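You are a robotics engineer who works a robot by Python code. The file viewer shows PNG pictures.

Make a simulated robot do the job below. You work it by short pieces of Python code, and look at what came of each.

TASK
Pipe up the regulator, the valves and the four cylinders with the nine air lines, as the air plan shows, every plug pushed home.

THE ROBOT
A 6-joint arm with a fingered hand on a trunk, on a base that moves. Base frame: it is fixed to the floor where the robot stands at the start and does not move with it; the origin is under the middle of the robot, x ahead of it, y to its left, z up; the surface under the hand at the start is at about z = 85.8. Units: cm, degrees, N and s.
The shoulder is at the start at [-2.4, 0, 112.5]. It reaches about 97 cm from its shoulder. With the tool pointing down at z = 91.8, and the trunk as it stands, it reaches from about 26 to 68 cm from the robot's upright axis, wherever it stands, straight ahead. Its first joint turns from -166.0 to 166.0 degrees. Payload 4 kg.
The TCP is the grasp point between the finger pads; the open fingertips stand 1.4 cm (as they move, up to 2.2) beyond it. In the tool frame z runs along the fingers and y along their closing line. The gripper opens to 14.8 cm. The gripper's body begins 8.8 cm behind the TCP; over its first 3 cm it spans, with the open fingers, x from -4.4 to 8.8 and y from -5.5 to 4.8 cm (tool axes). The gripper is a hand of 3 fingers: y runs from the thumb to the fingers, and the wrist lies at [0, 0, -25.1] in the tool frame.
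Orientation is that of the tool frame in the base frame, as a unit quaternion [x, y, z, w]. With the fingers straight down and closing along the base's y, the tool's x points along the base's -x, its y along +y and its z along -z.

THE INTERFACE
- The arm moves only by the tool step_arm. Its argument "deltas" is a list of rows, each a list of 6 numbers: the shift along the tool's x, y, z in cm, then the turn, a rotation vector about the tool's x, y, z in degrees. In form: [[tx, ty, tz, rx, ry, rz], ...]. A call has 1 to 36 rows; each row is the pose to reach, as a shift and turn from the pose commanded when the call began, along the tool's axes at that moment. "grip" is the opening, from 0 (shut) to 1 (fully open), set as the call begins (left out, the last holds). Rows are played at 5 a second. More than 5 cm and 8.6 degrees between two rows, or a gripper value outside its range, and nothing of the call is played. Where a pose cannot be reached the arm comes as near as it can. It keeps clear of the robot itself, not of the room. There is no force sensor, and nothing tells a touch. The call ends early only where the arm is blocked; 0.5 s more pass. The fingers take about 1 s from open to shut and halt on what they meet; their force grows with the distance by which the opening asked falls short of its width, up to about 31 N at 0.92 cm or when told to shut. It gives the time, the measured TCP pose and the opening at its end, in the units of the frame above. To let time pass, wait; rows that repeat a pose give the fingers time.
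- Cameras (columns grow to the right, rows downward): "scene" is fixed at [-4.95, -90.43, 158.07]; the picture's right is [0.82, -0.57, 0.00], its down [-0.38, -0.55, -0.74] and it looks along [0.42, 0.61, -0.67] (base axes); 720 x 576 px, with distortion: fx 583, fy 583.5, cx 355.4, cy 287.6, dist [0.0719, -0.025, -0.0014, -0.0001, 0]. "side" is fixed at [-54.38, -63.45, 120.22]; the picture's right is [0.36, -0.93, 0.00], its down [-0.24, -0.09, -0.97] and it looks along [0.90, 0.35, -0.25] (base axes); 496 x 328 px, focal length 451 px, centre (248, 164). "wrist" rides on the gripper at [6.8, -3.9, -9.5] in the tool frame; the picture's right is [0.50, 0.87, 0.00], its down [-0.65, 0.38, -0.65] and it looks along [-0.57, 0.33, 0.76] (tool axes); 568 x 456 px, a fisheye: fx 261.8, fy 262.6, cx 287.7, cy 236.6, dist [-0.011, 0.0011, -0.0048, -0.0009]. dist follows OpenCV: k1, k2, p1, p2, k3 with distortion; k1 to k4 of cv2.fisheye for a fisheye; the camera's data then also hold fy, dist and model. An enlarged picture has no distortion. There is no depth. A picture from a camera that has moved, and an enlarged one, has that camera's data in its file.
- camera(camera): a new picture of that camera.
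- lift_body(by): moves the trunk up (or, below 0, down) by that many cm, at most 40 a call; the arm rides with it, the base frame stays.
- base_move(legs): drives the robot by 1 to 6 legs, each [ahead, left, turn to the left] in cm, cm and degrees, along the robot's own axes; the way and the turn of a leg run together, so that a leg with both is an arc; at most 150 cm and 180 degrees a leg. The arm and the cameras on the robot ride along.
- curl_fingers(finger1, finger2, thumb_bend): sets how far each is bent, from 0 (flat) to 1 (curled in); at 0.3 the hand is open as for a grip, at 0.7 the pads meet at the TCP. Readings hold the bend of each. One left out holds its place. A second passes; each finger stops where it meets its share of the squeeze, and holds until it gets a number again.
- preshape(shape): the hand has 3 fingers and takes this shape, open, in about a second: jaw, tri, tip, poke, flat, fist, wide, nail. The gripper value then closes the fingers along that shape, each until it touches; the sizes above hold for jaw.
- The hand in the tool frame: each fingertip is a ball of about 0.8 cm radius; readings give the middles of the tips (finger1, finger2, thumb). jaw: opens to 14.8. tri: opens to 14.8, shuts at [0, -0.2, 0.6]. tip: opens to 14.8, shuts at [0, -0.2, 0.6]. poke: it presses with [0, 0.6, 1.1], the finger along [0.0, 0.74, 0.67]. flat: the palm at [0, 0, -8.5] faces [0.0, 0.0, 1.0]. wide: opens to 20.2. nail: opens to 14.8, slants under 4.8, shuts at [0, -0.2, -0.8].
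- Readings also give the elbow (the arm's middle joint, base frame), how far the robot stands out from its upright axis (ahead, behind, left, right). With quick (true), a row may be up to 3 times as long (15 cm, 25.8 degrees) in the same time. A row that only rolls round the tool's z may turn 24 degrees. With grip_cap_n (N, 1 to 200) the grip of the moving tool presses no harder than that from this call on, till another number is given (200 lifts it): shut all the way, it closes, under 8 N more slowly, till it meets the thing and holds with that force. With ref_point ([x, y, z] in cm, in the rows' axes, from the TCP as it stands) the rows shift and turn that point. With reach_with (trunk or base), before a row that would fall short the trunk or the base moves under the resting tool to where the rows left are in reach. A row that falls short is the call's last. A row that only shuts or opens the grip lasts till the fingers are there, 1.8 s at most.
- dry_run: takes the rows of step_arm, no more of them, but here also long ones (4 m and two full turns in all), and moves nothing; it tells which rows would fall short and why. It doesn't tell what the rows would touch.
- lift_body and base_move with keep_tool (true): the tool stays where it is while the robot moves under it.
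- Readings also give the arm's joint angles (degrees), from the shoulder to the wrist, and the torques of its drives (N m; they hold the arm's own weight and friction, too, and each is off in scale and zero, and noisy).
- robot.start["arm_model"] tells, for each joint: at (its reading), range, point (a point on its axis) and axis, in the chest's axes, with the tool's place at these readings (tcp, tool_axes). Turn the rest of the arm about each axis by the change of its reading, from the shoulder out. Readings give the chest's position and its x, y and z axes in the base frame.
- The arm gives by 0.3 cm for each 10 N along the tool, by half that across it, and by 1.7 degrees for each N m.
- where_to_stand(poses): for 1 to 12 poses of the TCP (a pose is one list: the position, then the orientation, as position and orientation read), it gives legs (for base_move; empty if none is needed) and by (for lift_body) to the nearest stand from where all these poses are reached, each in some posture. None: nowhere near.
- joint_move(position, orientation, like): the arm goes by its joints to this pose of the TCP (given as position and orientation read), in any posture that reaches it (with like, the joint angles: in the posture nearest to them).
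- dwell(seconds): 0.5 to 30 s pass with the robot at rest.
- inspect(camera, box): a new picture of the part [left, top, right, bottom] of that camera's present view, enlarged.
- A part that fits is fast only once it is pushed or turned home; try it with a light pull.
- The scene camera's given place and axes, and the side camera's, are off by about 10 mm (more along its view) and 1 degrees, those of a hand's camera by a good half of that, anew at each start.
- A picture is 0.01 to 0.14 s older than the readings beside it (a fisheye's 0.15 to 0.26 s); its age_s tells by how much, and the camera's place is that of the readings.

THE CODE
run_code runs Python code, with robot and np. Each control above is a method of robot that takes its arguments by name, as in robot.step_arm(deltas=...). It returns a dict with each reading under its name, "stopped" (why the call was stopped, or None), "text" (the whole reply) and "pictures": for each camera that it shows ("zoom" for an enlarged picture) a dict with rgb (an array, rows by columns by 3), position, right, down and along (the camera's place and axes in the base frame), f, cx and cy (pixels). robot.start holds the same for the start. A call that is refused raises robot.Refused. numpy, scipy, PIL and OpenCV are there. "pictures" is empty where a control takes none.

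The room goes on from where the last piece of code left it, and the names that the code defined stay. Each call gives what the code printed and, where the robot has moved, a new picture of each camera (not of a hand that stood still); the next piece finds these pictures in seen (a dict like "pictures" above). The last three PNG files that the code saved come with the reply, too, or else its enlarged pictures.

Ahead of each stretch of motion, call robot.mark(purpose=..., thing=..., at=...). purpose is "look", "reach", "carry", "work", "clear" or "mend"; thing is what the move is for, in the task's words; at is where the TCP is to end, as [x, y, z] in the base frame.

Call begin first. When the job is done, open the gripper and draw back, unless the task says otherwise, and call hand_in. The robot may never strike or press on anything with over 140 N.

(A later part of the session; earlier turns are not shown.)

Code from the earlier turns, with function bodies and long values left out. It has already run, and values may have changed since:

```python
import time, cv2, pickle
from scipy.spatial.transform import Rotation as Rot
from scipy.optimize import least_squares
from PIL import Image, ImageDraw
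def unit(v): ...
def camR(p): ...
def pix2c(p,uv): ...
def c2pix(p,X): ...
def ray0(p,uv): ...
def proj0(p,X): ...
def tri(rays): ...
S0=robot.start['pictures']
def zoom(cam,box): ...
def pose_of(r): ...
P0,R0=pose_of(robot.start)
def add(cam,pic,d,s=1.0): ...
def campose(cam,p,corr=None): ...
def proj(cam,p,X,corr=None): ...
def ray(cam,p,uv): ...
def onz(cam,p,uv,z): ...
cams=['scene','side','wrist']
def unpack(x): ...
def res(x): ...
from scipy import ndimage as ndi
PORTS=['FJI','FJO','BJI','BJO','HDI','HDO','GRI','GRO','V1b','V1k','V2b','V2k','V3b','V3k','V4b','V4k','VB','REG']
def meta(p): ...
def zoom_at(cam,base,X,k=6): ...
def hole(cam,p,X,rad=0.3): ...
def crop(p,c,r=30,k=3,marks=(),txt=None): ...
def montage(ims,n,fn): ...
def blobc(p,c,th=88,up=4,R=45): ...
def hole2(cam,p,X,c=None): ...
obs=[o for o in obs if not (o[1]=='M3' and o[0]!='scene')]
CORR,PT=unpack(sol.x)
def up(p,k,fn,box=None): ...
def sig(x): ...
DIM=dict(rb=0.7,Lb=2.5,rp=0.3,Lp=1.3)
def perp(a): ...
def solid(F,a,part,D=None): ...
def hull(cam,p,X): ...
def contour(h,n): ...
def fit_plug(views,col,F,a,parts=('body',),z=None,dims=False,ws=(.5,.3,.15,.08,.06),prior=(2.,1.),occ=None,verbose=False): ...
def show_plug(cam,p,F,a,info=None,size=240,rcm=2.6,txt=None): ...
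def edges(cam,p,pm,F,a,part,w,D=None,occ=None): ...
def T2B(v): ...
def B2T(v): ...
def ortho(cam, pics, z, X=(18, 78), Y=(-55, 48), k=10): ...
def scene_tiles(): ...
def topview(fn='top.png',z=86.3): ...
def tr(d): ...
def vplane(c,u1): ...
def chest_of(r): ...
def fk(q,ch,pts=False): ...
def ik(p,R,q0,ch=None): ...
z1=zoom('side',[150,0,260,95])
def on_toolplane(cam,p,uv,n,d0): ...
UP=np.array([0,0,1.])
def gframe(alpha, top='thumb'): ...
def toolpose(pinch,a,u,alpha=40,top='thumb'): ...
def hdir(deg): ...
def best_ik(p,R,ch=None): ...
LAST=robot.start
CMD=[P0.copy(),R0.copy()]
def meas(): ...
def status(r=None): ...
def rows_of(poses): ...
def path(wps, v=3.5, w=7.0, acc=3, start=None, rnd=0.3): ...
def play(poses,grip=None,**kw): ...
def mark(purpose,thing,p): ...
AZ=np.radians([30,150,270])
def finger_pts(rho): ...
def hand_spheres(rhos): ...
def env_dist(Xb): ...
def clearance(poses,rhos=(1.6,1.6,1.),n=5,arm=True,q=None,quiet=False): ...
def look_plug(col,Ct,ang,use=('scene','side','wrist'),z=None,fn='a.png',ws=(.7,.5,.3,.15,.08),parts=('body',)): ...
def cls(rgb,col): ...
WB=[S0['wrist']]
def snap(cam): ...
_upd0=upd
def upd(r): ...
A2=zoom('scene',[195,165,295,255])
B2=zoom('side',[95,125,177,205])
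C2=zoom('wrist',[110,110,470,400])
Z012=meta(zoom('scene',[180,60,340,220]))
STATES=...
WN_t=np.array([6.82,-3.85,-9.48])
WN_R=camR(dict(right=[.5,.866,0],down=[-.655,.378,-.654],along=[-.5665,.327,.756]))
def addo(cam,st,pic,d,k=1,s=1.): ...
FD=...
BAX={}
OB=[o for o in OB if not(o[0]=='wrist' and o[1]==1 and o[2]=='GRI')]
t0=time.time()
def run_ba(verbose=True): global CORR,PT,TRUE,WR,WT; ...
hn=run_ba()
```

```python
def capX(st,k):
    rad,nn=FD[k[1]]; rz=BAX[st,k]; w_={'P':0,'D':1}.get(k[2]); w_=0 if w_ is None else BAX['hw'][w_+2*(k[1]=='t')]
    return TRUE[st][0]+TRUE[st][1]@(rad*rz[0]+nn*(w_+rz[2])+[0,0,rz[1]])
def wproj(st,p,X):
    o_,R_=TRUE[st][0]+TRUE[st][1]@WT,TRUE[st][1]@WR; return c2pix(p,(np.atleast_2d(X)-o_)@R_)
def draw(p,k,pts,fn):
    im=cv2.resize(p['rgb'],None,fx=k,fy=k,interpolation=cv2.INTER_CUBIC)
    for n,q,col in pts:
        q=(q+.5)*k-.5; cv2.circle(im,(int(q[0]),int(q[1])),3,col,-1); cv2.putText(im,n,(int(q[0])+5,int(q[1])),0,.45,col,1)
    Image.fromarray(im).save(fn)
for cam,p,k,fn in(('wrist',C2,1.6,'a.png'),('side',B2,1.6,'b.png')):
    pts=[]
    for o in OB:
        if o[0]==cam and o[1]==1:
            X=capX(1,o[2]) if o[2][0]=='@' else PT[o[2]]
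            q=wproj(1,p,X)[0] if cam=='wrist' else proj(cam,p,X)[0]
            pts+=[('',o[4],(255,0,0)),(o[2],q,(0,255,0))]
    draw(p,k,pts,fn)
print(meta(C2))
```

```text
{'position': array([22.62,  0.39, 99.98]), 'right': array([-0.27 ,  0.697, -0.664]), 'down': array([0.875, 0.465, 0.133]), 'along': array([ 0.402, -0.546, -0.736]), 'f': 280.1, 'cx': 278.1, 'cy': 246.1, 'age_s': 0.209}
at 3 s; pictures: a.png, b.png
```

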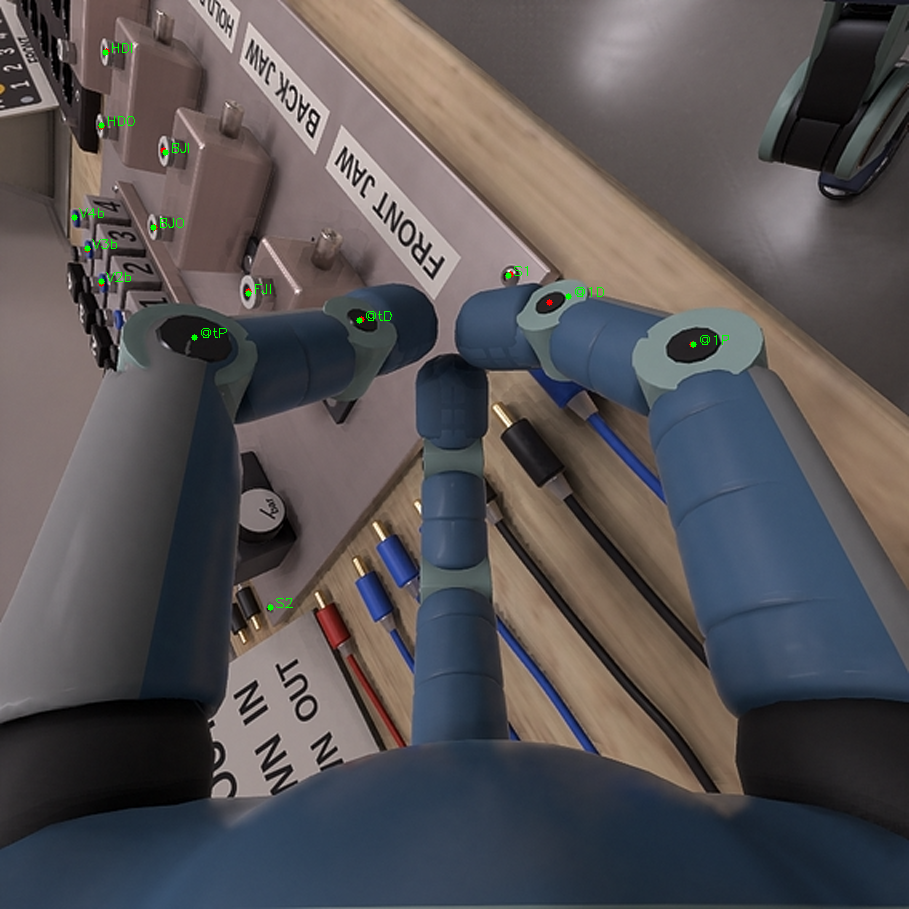

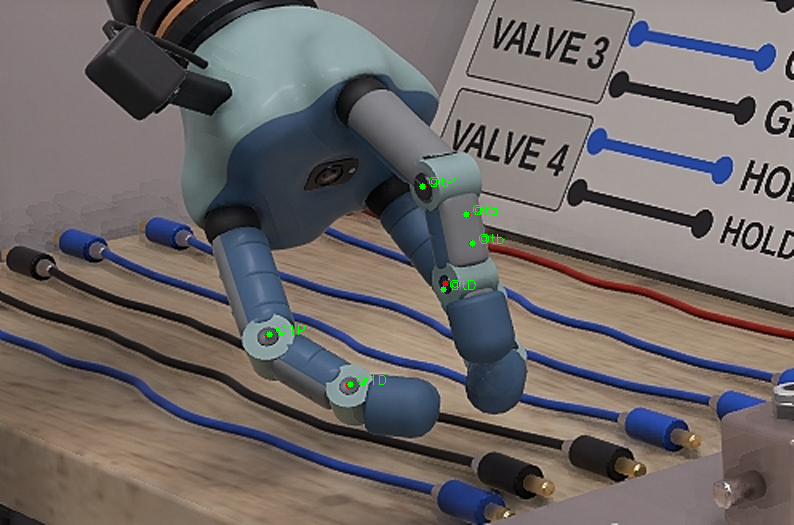

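```python
r=robot.camera(camera='wrist'); print(r['text']); print({k:v for k,v in r.items() if k not in('pictures','text')})
w=r['pictures']['wrist']; print(meta(w)); print(meta(WB[0]))
d=np.abs(ndi.gaussian_filter(w['rgb'].astype(float)-WB[0]['rgb'],(1,1,0))).max(2); print(d.max(),(d>15).sum())
Image.fromarray(np.clip(d*6,0,255).astype(np.uint8)).save('a.png')
print(LAST['text'])
```

```text
taken
{'stopped': None, 'taken': ''}
{'position': array([22.62,  0.39, 99.98]), 'right': array([-0.27 ,  0.697, -0.664]), 'down': array([0.875, 0.465, 0.133]), 'along': array([ 0.402, -0.546, -0.736]), 'f': 261.8, 'cx': 287.7, 'cy': 236.6, 'fy': 262.6, 'dist': array([-0.011,  0.001, -0.005, -0.001]), 'model': 'fisheye', 'age_s': 0.209}
{'position': array([22.62,  0.39, 99.98]), 'right': array([-0.27 ,  0.697, -0.664]), 'down': array([0.875, 0.465, 0.133]), 'along': array([ 0.402, -0.546, -0.736]), 'f': 261.8, 'cx': 287.7, 'cy': 236.6, 'fy': 262.6, 'dist': array([-0.011,  0.001, -0.005, -0.001]), 'model': 'fisheye', 'age_s': 0.199}
165.95709258610808 182379
time_s: 2.9
position: [27.3, -6.5, 91.05]
orientation: [0.162, 0.892, -0.416, -0.074]
finger_gap: 2.43
shape: jaw
bend: [0.64, 0.64, 0.63]
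fingertips: [[1.61, 0.99, 0.61], [-1.6, 1.07, 0.53], [0.06, -2.09, 0.65]]
joint angles: [-17.4, 30.8, 0.0, 127.7, -46.1, 61.1, -11.2]
joint torques: [-0.62, -16.63, -0.32, -0.24, -0.14, 0.74, -0.07]
elbow: [22.53, 6.6, 139.65]
joints allow a turn about the tool's z of: [180.0, -160.0]
trunk travel left (down, up): [-27.5, 4.2]
robot x, y, heading: [0.02, -0.08, -0.2]
stands out: [40.1, 27.8, 35.6, 26.0]
chest position: [-5.38, -0.05, 112.98]
chest axes: [[0.9912, 0.0, -0.1322], [0.0, 1.0, 0.0001], [0.1322, -0.0001, 0.9912]]
at 3 s; pictures: a.png
```

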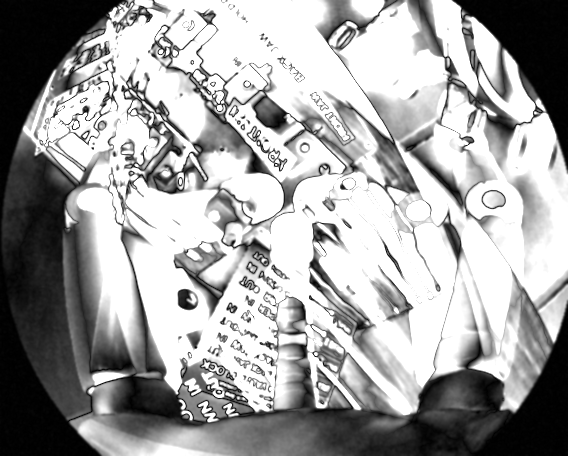

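```python
def upd(r):
    _upd0(r); z=robot.inspect(camera='wrist',box=[200,150,400,350])['pictures']['zoom']
    WB[0]={**meta(S0['wrist']),**{k:z[k] for k in('position','right','down','along')}}; return r
r=upd(robot.dwell(seconds=0.5)); status(); print(WB[0]['position'])
A3=zoom('scene',[195,165,295,255]); B3=zoom('side',[95,125,177,205]); C3=zoom('wrist',[110,110,470,400])
def dif(a,b): return np.clip(np.abs(ndi.gaussian_filter(a['rgb'].astype(float)-b['rgb'],(1,1,0)))*5,0,255).astype(np.uint8)
montage([dif(A2,A3),dif(B2,B3),dif(C2,C3)],3,'a.png')
```

```text
t 3.4 stopped None TCP(table) [27.82  3.62 91.06] err [ 0.11 -0.2  -0.02] [ 0.14 -0.24  0.22] gap 2.47 bend [0.63, 0.63, 0.63]
   tips [[1.71, 1.02, 0.56], [-1.65, 1.0, 0.62], [-0.02, -2.04, 0.55]] q [-17.4, 30.7, 0.0, 127.7, -46.1, 61.0, -11.2] tau [-1.15, -16.73, -0.35, -0.44, -0.15, 0.75, -0.03]
[ 22.61   0.36 100.01]
at 3 s; pictures: scene, wrist, side
```

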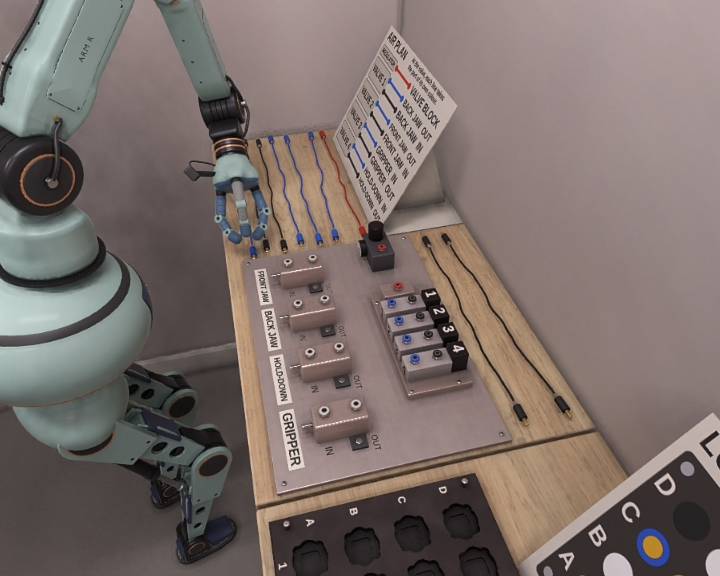

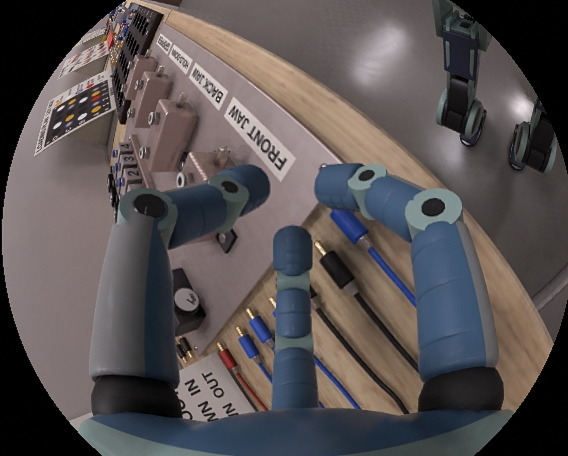

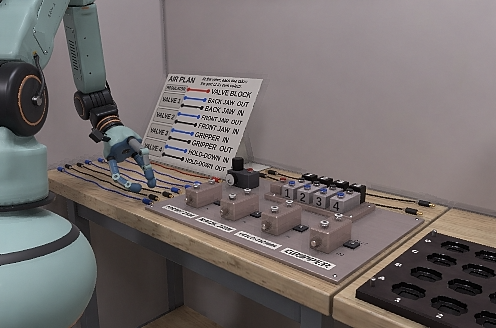

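```python
print(A3['age_s'],B3['age_s'],C3['age_s'])
montage([A2['rgb'],B2['rgb'],C2['rgb'],A3['rgb'],B3['rgb'],C3['rgb']],3,'cmp1.png')
```

```text
0.1 0.113 0.185
at 3 s; pictures: none, as the robot has not moved
```

```python
im=Image.open('cmp1.png'); print(im.size); im.resize((im.width*3//4,im.height*3//4),Image.LANCZOS).save('cmp2.png')
```

```text
(2160, 1158)
at 3 s; pictures: cmp2.png
```

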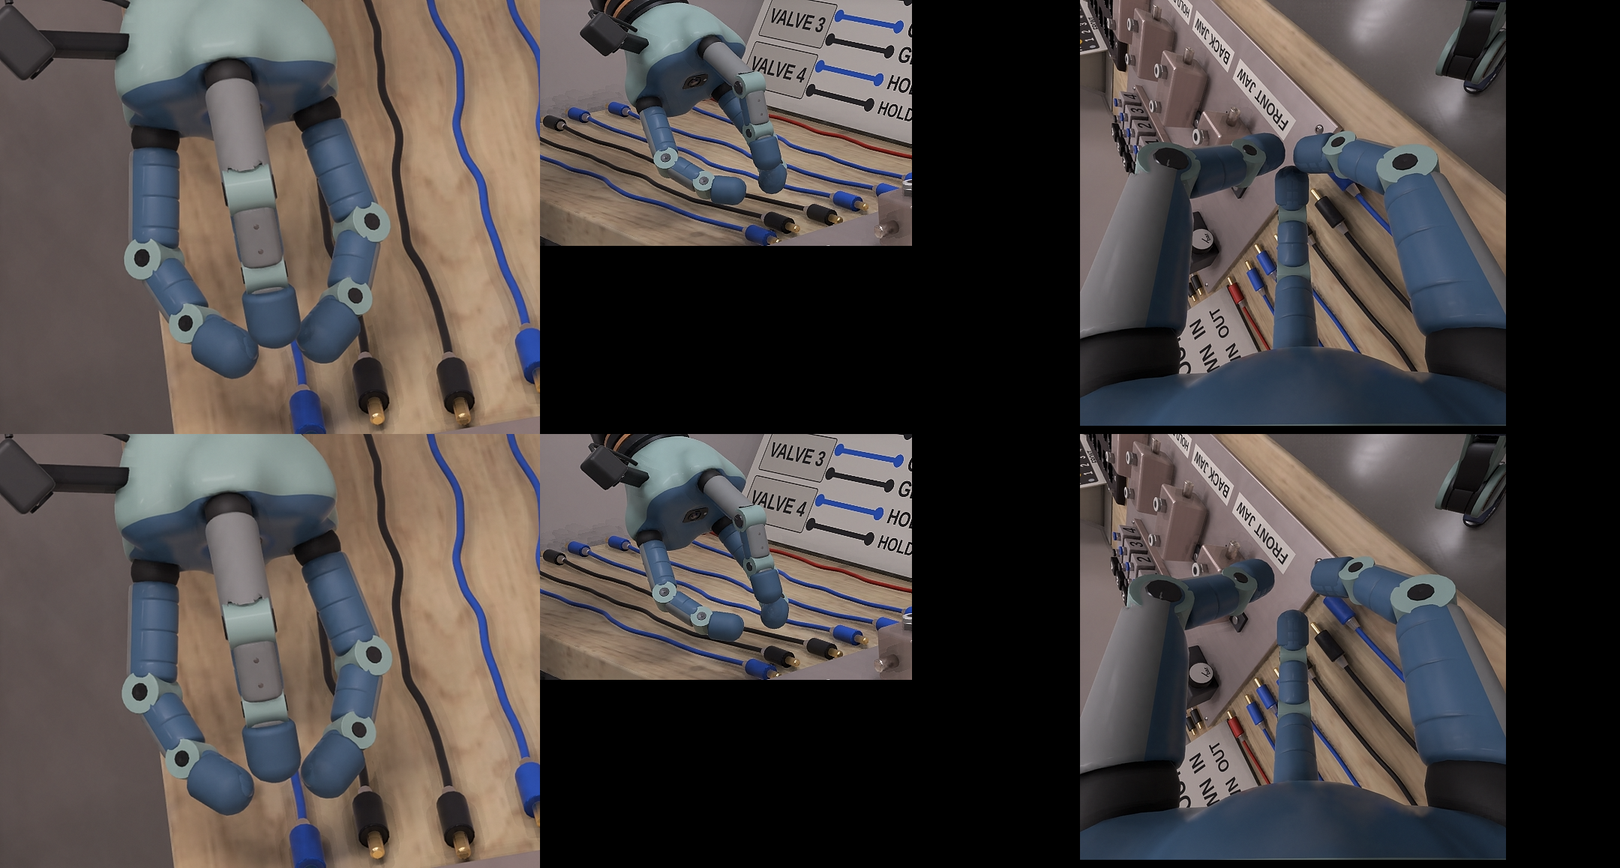

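```python
up(A3,1.6,'a.png'); up(B3,2,'b.png'); up(C3,2,'c.png')
```

```text
at 3 s; pictures: a.png, b.png, c.png
```

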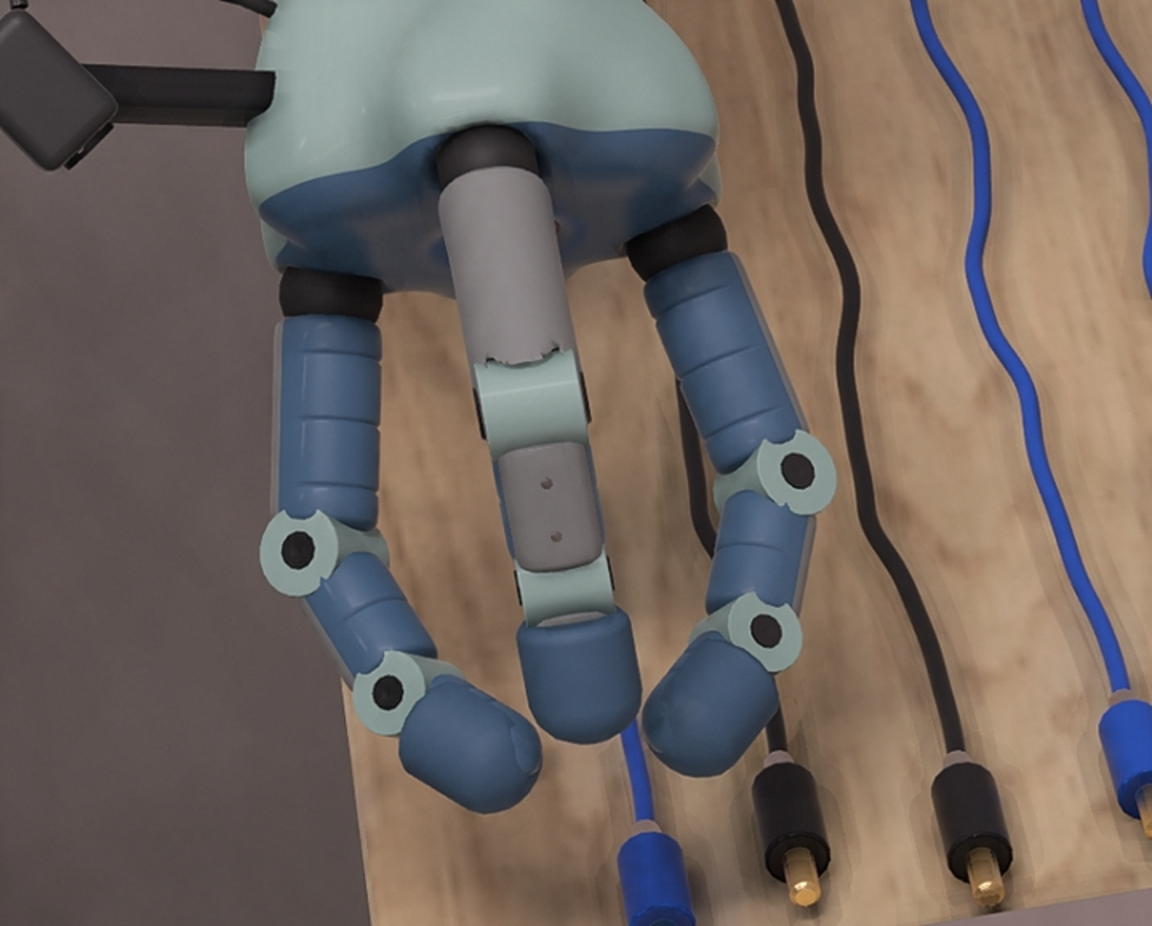

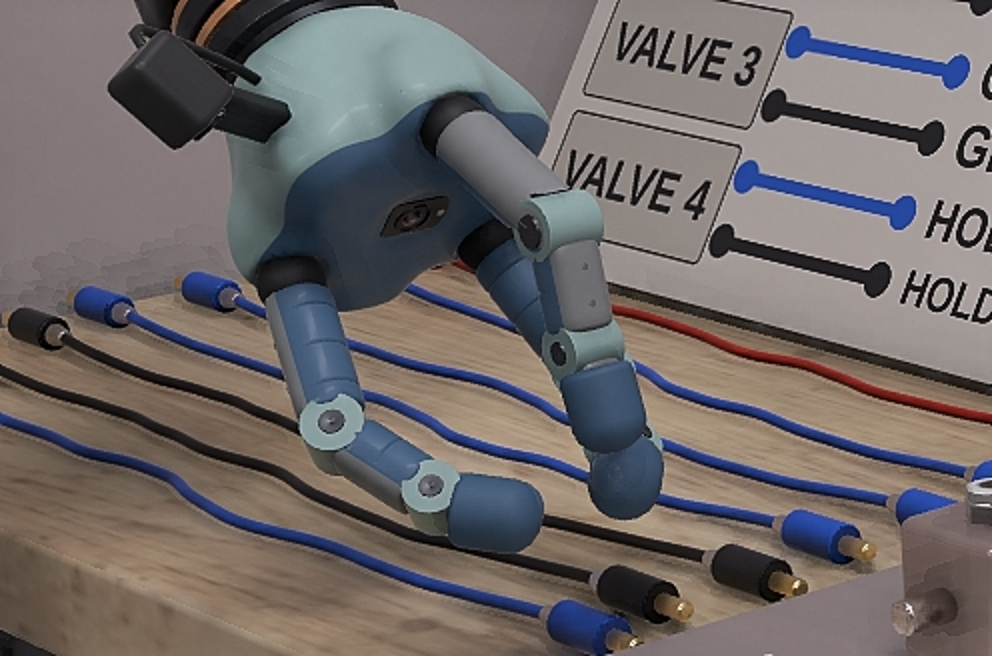

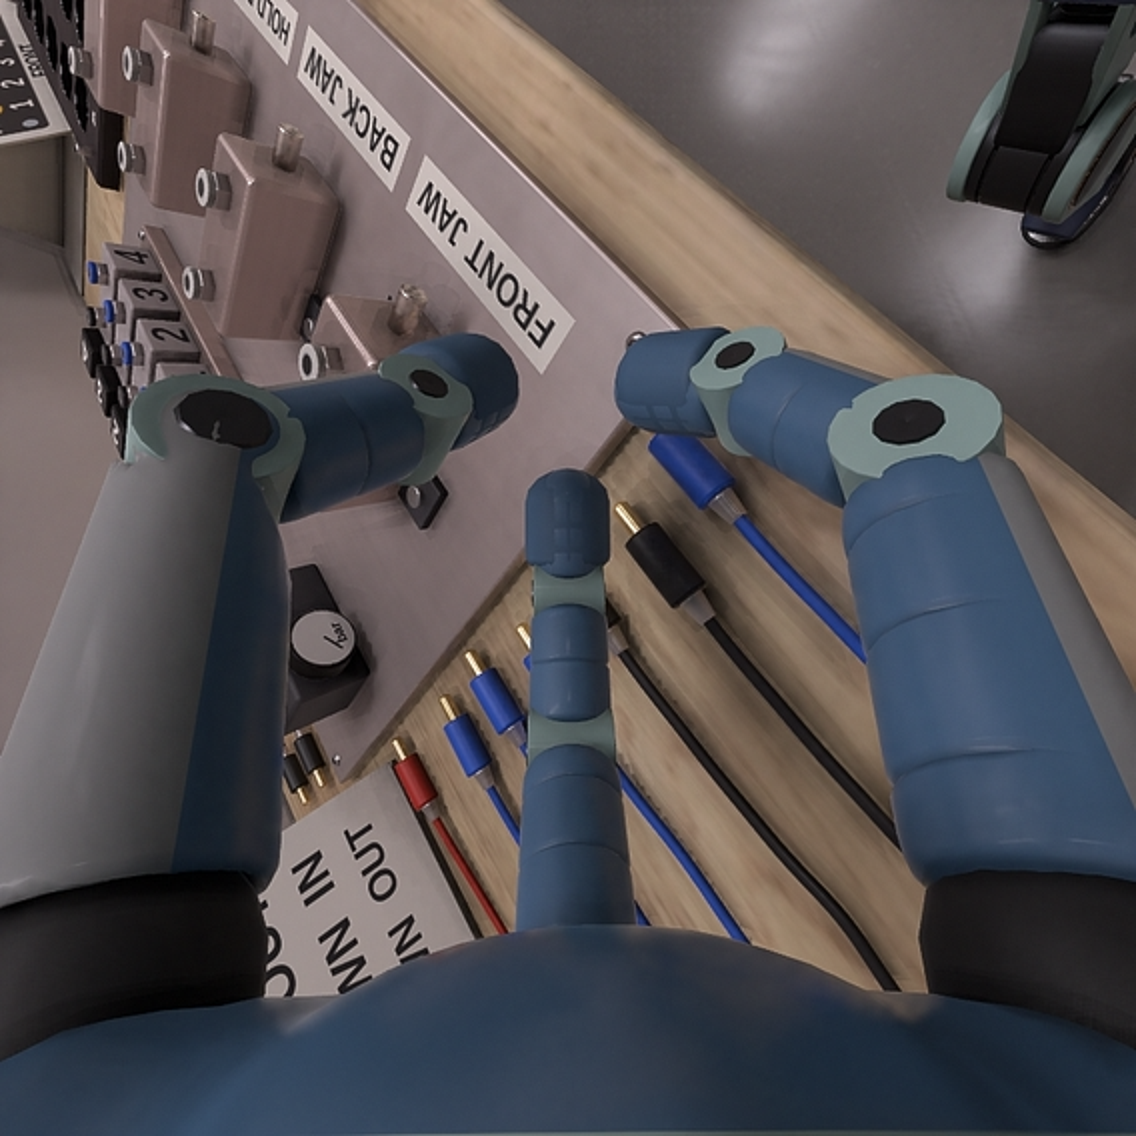

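```python
OB=[o for o in OB if o[1]==0]
STATES[1]=dict(m=meas(),w=(np.array(WB[0]['position']),camR(WB[0])),c=(CMD[0].copy(),CMD[1].copy()))
addo('wrist',1,C3,{'@tP':(225,419),'@tD':(429,383),'@1D':(734,355),'@1P':(909,421)},2,.7)
addo('wrist',1,C3,dict(S2=(337,760)),2,.7)
addo('scene',1,A3,{'@1P':(297,549),'@1D':(387,692),'@2P':(797,470),'@2D':(765,630),'@ta':(546,483),'@tb':(556,537)},1.6,.7)
addo('side',1,B3,{'@1P':(331,420),'@1D':(430,485),'@tP':(530,232),'@tD':(558,353),'@ta':(585,266),'@tb':(592,302)},2,.7)
# wrist views carry their best known pose
def wset(p,T):
    p=dict(p); p['T']=(T[0]+T[1]@WT,T[1]@WR); return p
_campose0=campose
def campose(cam,p,corr=None):
    if cam=='wrist' and 'T' in p: return p['T']
    return _campose0(cam,p,corr)
def wzoom(X,T,k=6): return wset(zoom_at('wrist',wset(WB[0],T),X,k),T)
def wports(T,keys,fn=None,smin=30):
    out={}; ims=[]
    for k in keys:
        o,Rc=campose('wrist',wset(WB[0],T)); d=unit(PT[k]-o)
        if (d@Rc)[2]<0.35 or d[2]>-0.12: continue
        p=wzoom(PT[k],T); uv=proj('wrist',p,PT[k])[0]
        if not(15<uv[0]<552 and 15<uv[1]<552): continue
        c,r_,s=hole('wrist',p,PT[k]); cc,q=hole2('wrist',p,PT[k],c) if s>smin else (None,0)
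        if cc is not None: out[k]=(meta(p),cc)
        ims.append(crop(p,uv,r=50,k=1.2,marks=[(uv,(255,0,0))]+([] if cc is None else [(cc,(0,255,0))]),txt=f'{k} {s:.0f} {q:.2f}'))
    if fn and ims: montage(ims,9,fn)
    return out
o_=wports(TRUE[1],PORTS,'a.png')
for k,(p,c) in o_.items(): print(k,(c-proj('wrist',p,PT[k])[0]).round(1),end='; ')
```

```text
FJI [-7.9 -3.9]; BJI [-8.1 -4.3]; BJO [-8.2 -2.1]; HDO [-6.6 -1.4]; V2b [-6.1  1.5];
at 3 s; pictures: a.png
```

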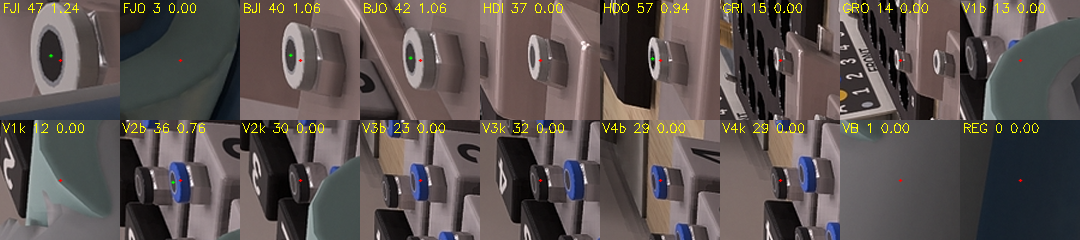

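```python
for k,(p,c) in o_.items(): OB.append(('wrist',1,k,p,c,.6))
addo('wrist',1,C3,dict(S1=(636,342),HDI=(131,64),V4b=(90,271),V3b=(106,311)),2,.8)
hn=run_ba(False); hn=run_ba()
print(BAX['hw']); 
for h in hn: print(h,BAX[h])
ey=PT['FJI']-PT['GRI']+PT['FJO']-PT['GRO']; ey[2]=0; ey=unit(ey); ex=np.cross(ey,UP); TB=np.array([ex,ey,UP]).T; print(np.degrees(np.arctan2(ex[1],ex[0])))
for k in ['FJI','FJO','GRI','V1b','V1k','V4b','REG','VB','S1','S2','S3','S4']: print(k,B2T(PT[k]))
print('WT',WT)
NOW=[TRUE[1]]
def snap(cam): return S0[cam] if cam!='wrist' else wset(WB[0],NOW[0])
def view(cam,X,k=6): return zoom_at(cam,S0[cam],X,k) if cam!='wrist' else wzoom(X,NOW[0],k)
def look_plug(col,Ct,ang,use=('scene','side','wrist'),z=None,fn='a.png',ws=(.7,.5,.3,.15,.08),parts=('body',),**kw):
    C=T2B(Ct); a=hdir(ang); F=C+a*1.2
    views=[(cam,view(cam,C,6 if cam!='wrist' else 5)) for cam in use]
    F,a,inf=fit_plug(views,col,F,a,z=z,ws=ws,parts=parts,**kw)
    t=B2T(a); print('front',B2T(F).round(2),'dir %.1f pitch %.1f'%(np.degrees(np.arctan2(t[1],t[0])),np.degrees(np.arcsin(t[2]))),inf['n'],round(inf['med'],2),inf['D'] if kw.get('dims') else '')
    montage([show_plug(cam,p,F,a,size=300,rcm=3.2,txt=cam) for cam,p in views],3,fn)
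    return F,a
DIM.update(rb=.63,Lb=2.45,rp=.295,Lp=1.18)
def old2new(t): # earlier table coordinates to the present ones
    return B2T(PT['FJI'])+(np.array(t)-[33.309,-7.269,91.813])*np.linalg.norm(PT['FJI']-PT['GRI'])/32.55
F2,a2=look_plug('k',old2new([30.45,4.75,86.75]),-90,fn='b.png',dims=True,parts=('body','pin'))
F8,a8=look_plug('k',old2new([61.2,-43.5,86.8]),-90,use=('scene','side'),fn='c.png',dims=True,parts=('body','pin'))
F,a=look_plug('b',old2new([27.7,3.3,86.75]),-90)
```

```text
rms 0.3941322644231551 worst [('wrist', 1, 'HDI', array([2.2, 2.4])), ('side', 0, '@tP', array([ 0.2, -1.4])), ('scene', 0, '@tP', array([0.2, 1.3])), ('wrist', 1, 'V4b', array([1.2, 0.1])), ('scene', 0, '@1P', array([-0.3, -1.2]))]
scene [-0.656 -0.473  0.76 ] [ 0.648  1.006 -2.229]
side [-0.04   0.     0.239] [-0.132 -0.06  -1.184]
wx [0.211 0.051 0.291] [-0.971  0.168 -0.058]
state 0 true-meas [-0.019 -0.008 -0.026] [ 0.026 -0.021  0.039] true-cmd [-0.019 -0.008 -0.026] [ 0.026 -0.021  0.039]
state 1 true-meas [0.02  0.018 0.01 ] [-0.053  0.033  0.027] true-cmd [ 0.133 -0.184 -0.013] [ 0.09  -0.202  0.243]
[0.9   0.857 0.876 0.797]
(0, '@1D') [ 7.787 -1.615  0.019]
(0, '@1P') [ 6.636 -4.799  0.01 ]
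(0, '@2D') [ 7.806 -1.647 -0.016]
(0, '@2P') [ 6.647 -4.814  0.005]
(0, '@tD') [ 7.863 -1.664 -0.016]
(0, '@tP') [ 6.628 -4.805  0.006]
(0, '@ta') [ 7.832 -3.995  0.   ]
(0, '@tb') [ 8.023 -2.987  0.   ]
(1, '@1D') [ 3.633 -0.956 -0.006]
(1, '@1P') [ 4.958 -4.091  0.041]
(1, '@2D') [ 3.612 -0.983 -0.062]
(1, '@2P') [ 4.937 -4.119 -0.051]
(1, '@tD') [ 3.182 -1.431  0.04 ]
(1, '@tP') [ 5.194 -4.132  0.047]
(1, '@ta') [ 5.191 -2.686  0.006]
(1, '@tb') [ 4.598 -1.854  0.008]
-21.12787553603636
FJI [34.265 -6.435 90.934]
FJO [38.852 -6.437 90.94 ]
GRI [ 34.265 -39.956  90.939]
V1b [ 49.52  -21.402  91.051]
V1k [ 53.105 -21.404  91.053]
V4b [ 49.515 -33.973  91.05 ]
REG [51.911 -6.545 90.849]
VB [ 51.911 -17.016  90.452]
S1 [27.117  0.796 85.997]
S2 [58.679  0.837 85.996]
S3 [ 27.176 -46.671  85.996]
S4 [ 58.664 -46.664  85.996]
WT [ 5.849 -3.682 -9.538]
front [31.29  4.73 85.74] dir -90.0 pitch -0.1 [61, 18, 51, 17, 39, 29] 0.32 {'rb': np.float64(0.6332655755660468), 'Lb': np.float64(2.3999308043814076), 'rp': np.float64(0.2959199277561598), 'Lp': np.float64(1.1880398711022702)}
front [ 62.93 -44.96  85.77] dir -89.8 pitch -0.2 [64, 29, 64, 19] 0.16 {'rb': np.float64(0.6264470026131577), 'Lb': np.float64(2.4234822476673474), 'rp': np.float64(0.29049048537172106), 'Lp': np.float64(1.180111484914525)}
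front [28.5   3.21 85.72] dir -90.0 pitch 0.0 [60, 45, 43] 0.31
at 3 s; pictures: b.png, c.png, a.png
```

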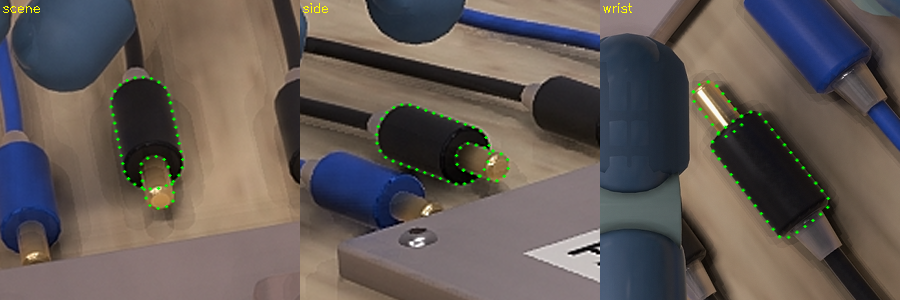

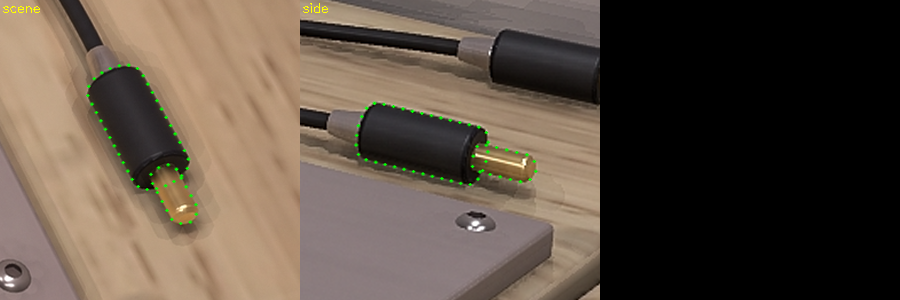

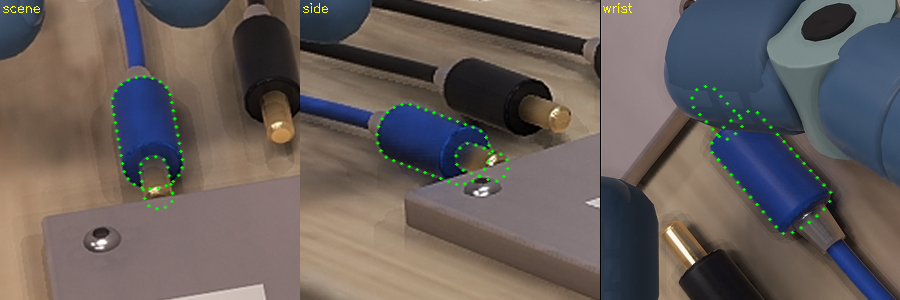

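```python
ZT=85.11; DIM.update(rb=.63,Lb=2.41,rp=.295,Lp=1.19)
def finger_chain(rho,thumb=False):
    # base, PIP, DIP, tip in (radius, z); interpolated from the two measured openings
    B=np.array([3.55,-9.2]); T=np.array([rho,.6])
    ang=np.radians(np.interp(rho,[.8,2.0,8.2],[-37,-30,10] if thumb else [-55,-47,10]))
    Dp=T-2.29*np.array([np.sin(ang),np.cos(ang)]); L1,L2=5.32,3.39
    d=np.linalg.norm(Dp-B); e=(Dp-B)/d; x=(L1**2-L2**2+d*d)/(2*d); h=np.sqrt(max(L1**2-x*x,0)); Pp=B+x*e+h*np.array([e[1],-e[0]])
    return B,Pp,Dp,T
print(finger_chain(1.95),finger_chain(2.04,True),finger_chain(8.2))
def hand_spheres(rhos):
    S=[];N=[]
    for i,(az,rho) in enumerate(zip(AZ,rhos)):
        B,Pp,Dp,T=finger_chain(rho,i==2)
        out=[(*(T+(Dp-T)*t),r) for t,r in[(0,.8),(.25,.85),(.5,.85),(.75,.85)]]+[(*(Dp+(Pp-Dp)*t),.85+.05*t) for t in np.linspace(0,1,5)]+[(*(Pp+(B-Pp)*t),1.) for t in np.linspace(.15,1,6)]
        for j,(r,z,R) in enumerate(out): S.append([r*np.cos(az),r*np.sin(az),z,R]); N.append(f'f{i}_{j}')
    for az in np.radians(np.arange(30,390,60)): S.append([3.2*np.cos(az),3.2*np.sin(az),-10.6,1.9]); N.append('palm')
    for z,R in[(-12,3.6),(-14,3.4),(-17,3.4),(-20,4),(-25,5.5)]: S.append([0,0,z,R]); N.append('wrist')
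    S.append([7.3,-4.2,-10.3,2.0]); N.append('cam'); S.append([5,-2.9,-11.5,1.5]); N.append('cam')
    return np.array(S),N
S,N=hand_spheres((1.97,1.95,2.04)); ims=[]
for cam,p,rc in(('scene',A3,4.5),('side',B3,4.5),('wrist',wzoom(TRUE[1][0]+TRUE[1][1][:,2]*.3,TRUE[1],3.5),3.4)):
    o,Rc=campose(cam,p); mk=[]
    for s,n in zip(S,N):
        if n[0]=='f' and n[3:] in('0','4'):
            t=TRUE[1][0]+TRUE[1][1]@s[:3]; e1,e2=perp(unit(t-o)); th=np.arange(24)*np.pi/12
            mk.append((proj(cam,p,t+.8*(np.outer(np.cos(th),e1)+np.outer(np.sin(th),e2))),(0,255,0)))
    rr=rc*p['f']/((TRUE[1][0]-o)@Rc)[2]; ims.append(crop(p,proj(cam,p,TRUE[1][0])[0],r=rr,k=280/rr,marks=mk))
montage(ims,3,'a.png')
```

```text
(array([ 3.55, -9.2 ]), array([ 4.962, -4.071]), array([ 3.634, -0.952]), array([1.95, 0.6 ])) (array([ 3.55, -9.2 ]), array([ 5.167, -4.132]), array([ 3.176, -1.388]), array([2.04, 0.6 ])) (array([ 3.55, -9.2 ]), array([ 6.546, -4.804]), array([ 7.802, -1.655]), array([8.2, 0.6]))
at 3 s; pictures: a.png
```

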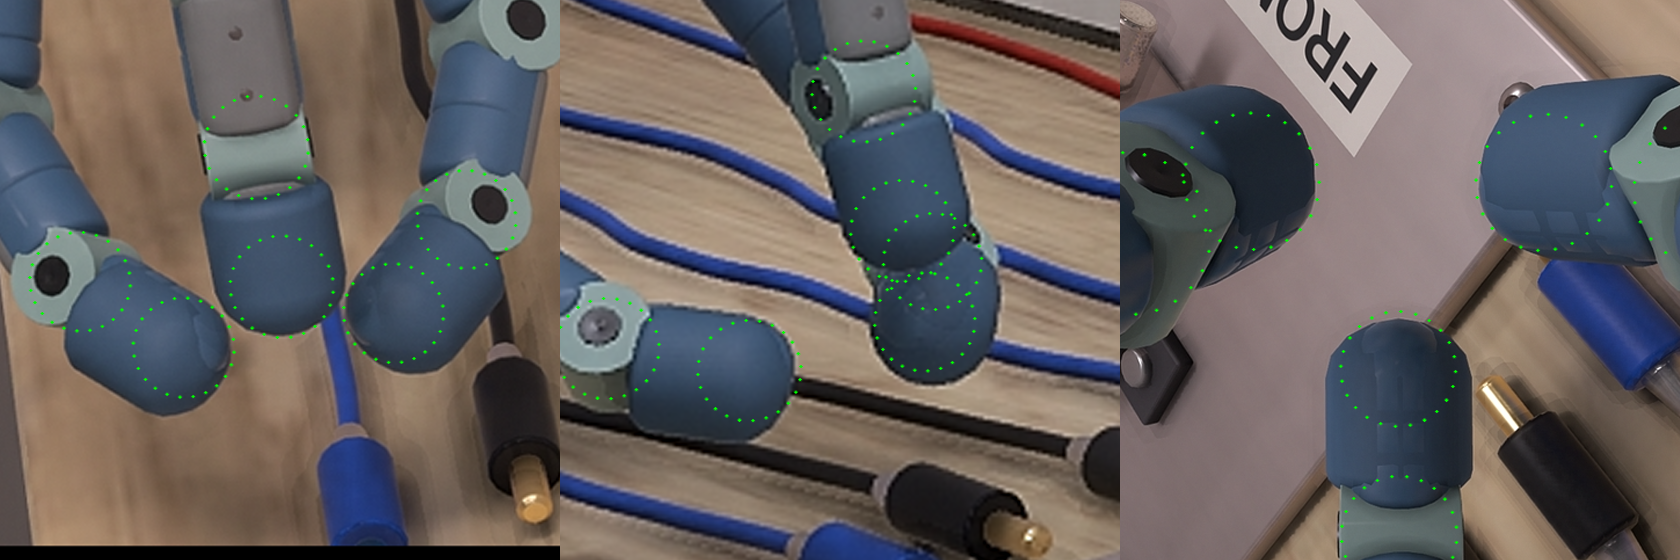

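```python
def off():  # standing error of the arm: measured minus commanded
    p,R=meas(); return p-CMD[0],R@CMD[1].T
def comp(T,e=None):
    e=e or off(); return T[0]-e[0],e[1].T@T[1]
def gframe(alpha,top='thumb'):
    s,c=np.sin(np.radians(alpha)),np.cos(np.radians(alpha))
    G=np.array([[1,0,0],[0,-s,c],[0,-c,-s]]).T
    Rz=Rot.from_euler('z',{'thumb':0,'f1':120,'f2':-120}[top],degrees=True).as_matrix()
    return Rz@G, Rz@np.array([0,.82,.6])
E0=(TRUE[1][0]-CMD[0],TRUE[1][1]@CMD[1].T)
F,a=F2,unit(a2*[1,1,0]); pin=F-a*1.8; pin[2]=ZT+.8+.12
g=comp(toolpose(pin,a,UP,40),E0); above=(g[0]+[0,0,2.4],g[1])
ps=path([above,g],v=1.5,acc=2); clearance(ps,(1.97,1.95,2.04))
mark('reach','plug of a black air line',g[0])
r=play(ps+[g]); status()
def closeup(X=None,fn='a.png',rc=(4.5,4.5,3.4),use=('scene','side','wrist'),size=500,marks=None):
    T=NOW[0]; X=T[0]+T[1][:,2]*.5 if X is None else X; ims=[]
    for cam in use:
        r_=rc[cams.index(cam)]; p=view(cam,X,6 if cam!='wrist' else min(6,11.5/r_)); o,Rc=campose(cam,p); rr=r_*p['f']/((X-o)@Rc)[2]
        ims.append(crop(p,proj(cam,p,X)[0],r=rr,k=size/2/rr,marks=[] if marks is None else [(proj(cam,p,marks),(0,255,0))]))
    montage(ims,3,fn)
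NOW[0]=meas(); closeup()
```

```text
7 rows; clear: [(0.01, 'table', 'f1_0', 6), (2.97, 'board', 'f2_0', 6), (7.27, 'FJ', 'f2_0', 0), (9.38, 'portFJI', 'f2_0', 0), (12.12, 'portFJO', 'f2_0', 3)]
   ik err 0.00 qmin [-18.  31.   0. 117. -45.  62. -15.] qmax [-17.  40.   0. 127. -44.  64. -12.] max step 3.0 end [-17.  40.   0. 117. -45.  62. -13.]
t 5.0 stopped None TCP(table) [31.26  6.66 87.15] err [0.11 0.01 0.09] [ 0.16 -0.28  0.16] gap 2.51 bend [0.63, 0.63, 0.63]
   tips [[1.71, 1.02, 0.56], [-1.65, 1.0, 0.62], [-0.02, -2.04, 0.55]] q [-17.1, 39.5, 0.0, 117.4, -45.1, 62.3, -12.5] tau [-1.03, -18.56, -0.56, -0.72, -0.19, 0.52, -0.07]
at 5 s; pictures: scene, wrist, side, a.png
```

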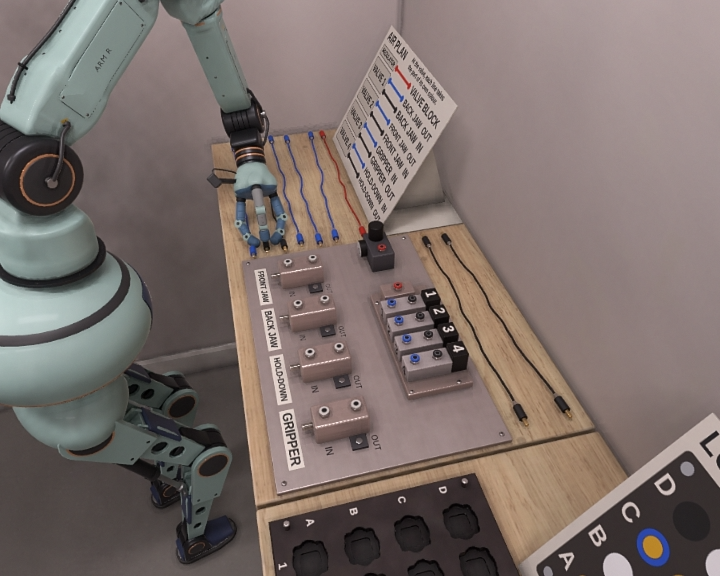

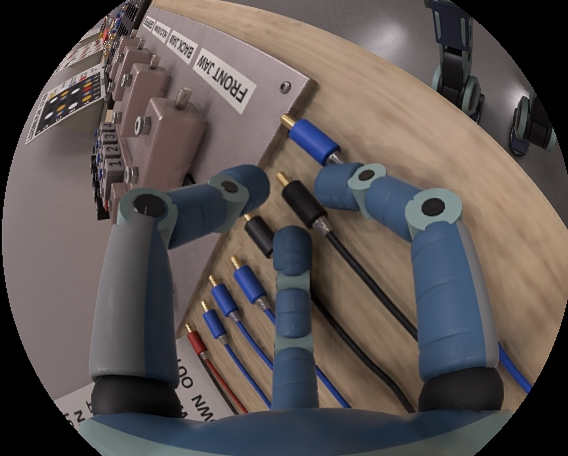

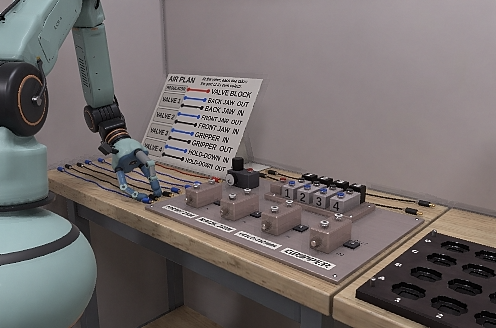

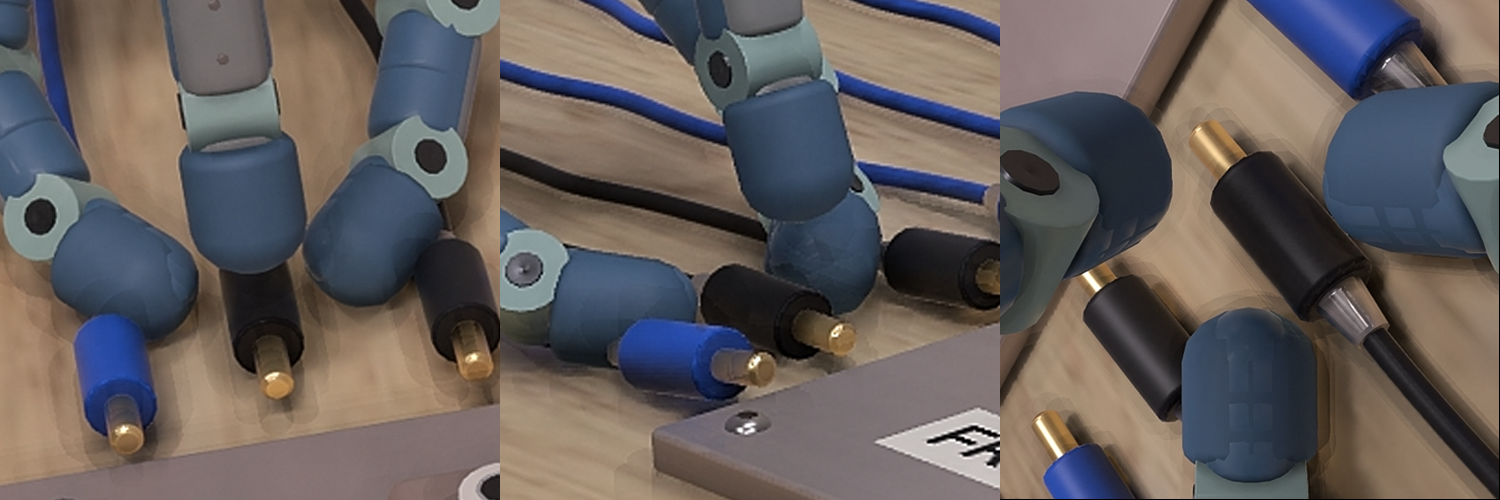

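```python
g2=(CMD[0]+[0,0,-.15],CMD[1])
r=play([g2,g2,g2],grip=0); status()
NOW[0]=meas(); closeup()
```

```text
t 6.1 stopped None TCP(table) [30.95  6.73 87.06] err [-0.21  0.08  0.15] [ 0.16 -0.28  0.16] gap 0.69 bend [0.66, 0.66, 0.7]
   tips [[1.29, 0.78, 0.65], [-1.34, 0.51, 0.53], [0.08, -0.83, 0.6]] q [-17.2, 39.6, 0.0, 117.5, -45.1, 62.0, -12.3] tau [-0.97, -17.74, -0.4, -0.73, -0.17, 0.61, -0.04]
at 6 s; pictures: scene, wrist, side, a.png
```

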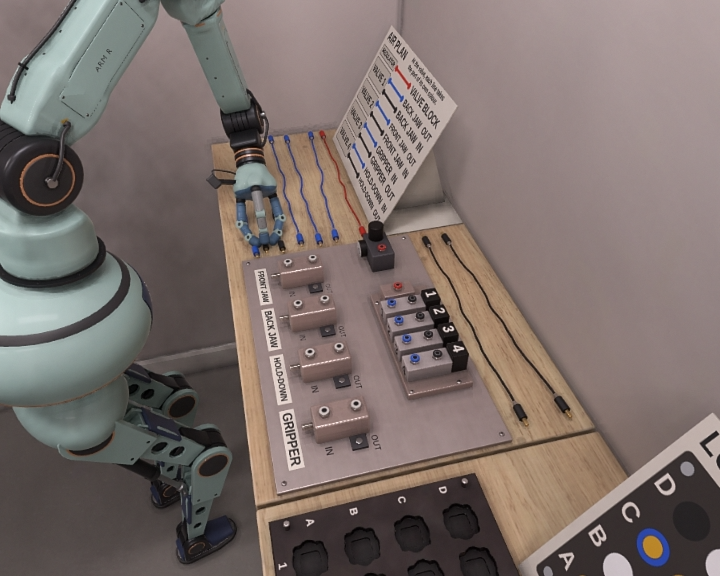

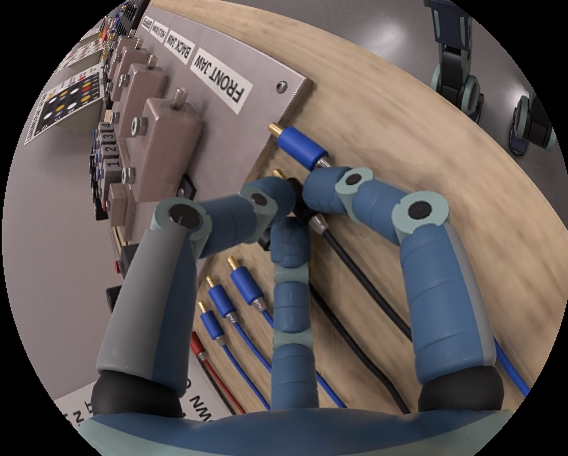

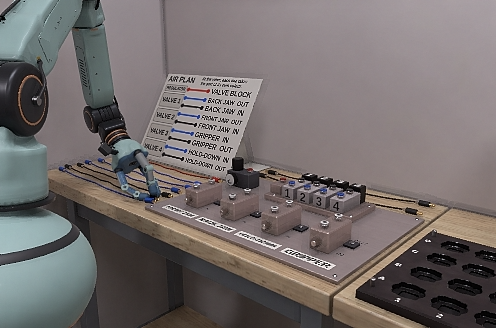

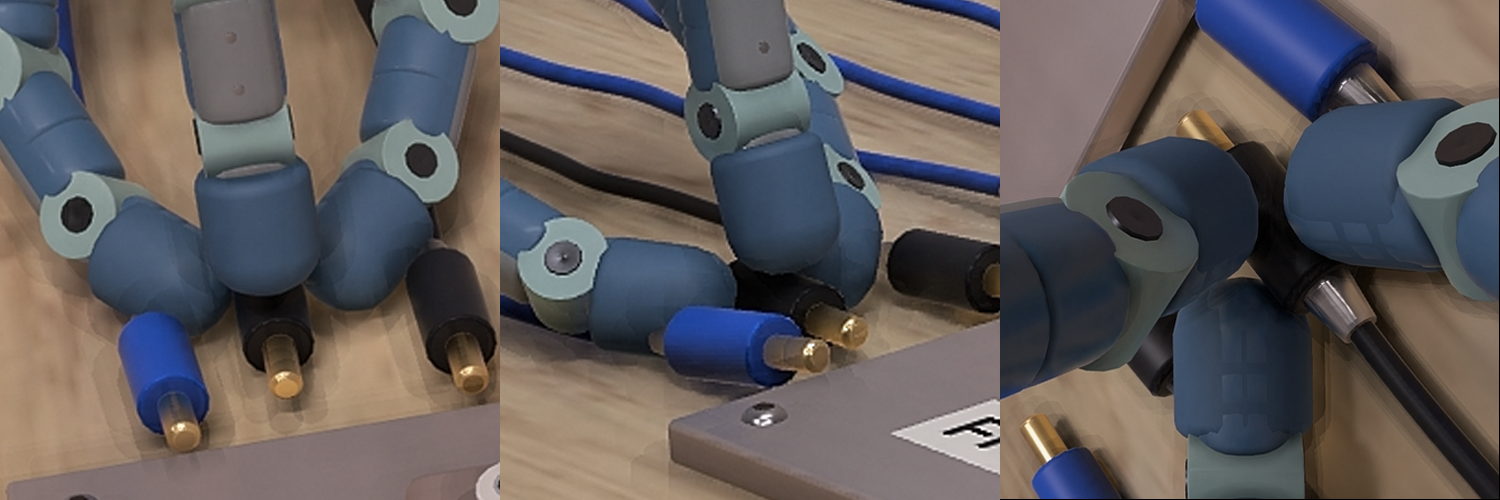

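```python
t1=(CMD[0]+[0,0,2.],CMD[1]); t2=(CMD[0]+T2B([0,-1.5,9.]),CMD[1])
mark('carry','plug of the black air line, to FRONT JAW IN',PT['FJI']+[0,0,3])
r=play(path([t1,t2],v=1.6,acc=3)+[t2]); status()
NOW[0]=meas(); closeup()
```

```text
t 8.4 stopped None TCP(table) [31.16  5.17 95.9 ] err [ 0.01  0.02 -0.01] [ 0.14 -0.18  0.12] gap 0.14 bend [0.71, 0.71, 0.7]
   tips [[0.6, 0.63, 0.39], [-0.57, 0.47, 0.45], [0.05, -0.09, 0.41]] q [-15.9, 26.0, 0.0, 121.6, -42.9, 68.5, -20.1] tau [-1.53, -15.7, -0.3, -1.81, -0.24, 0.81, -0.02]
at 8 s; pictures: scene, wrist, side, a.png
```

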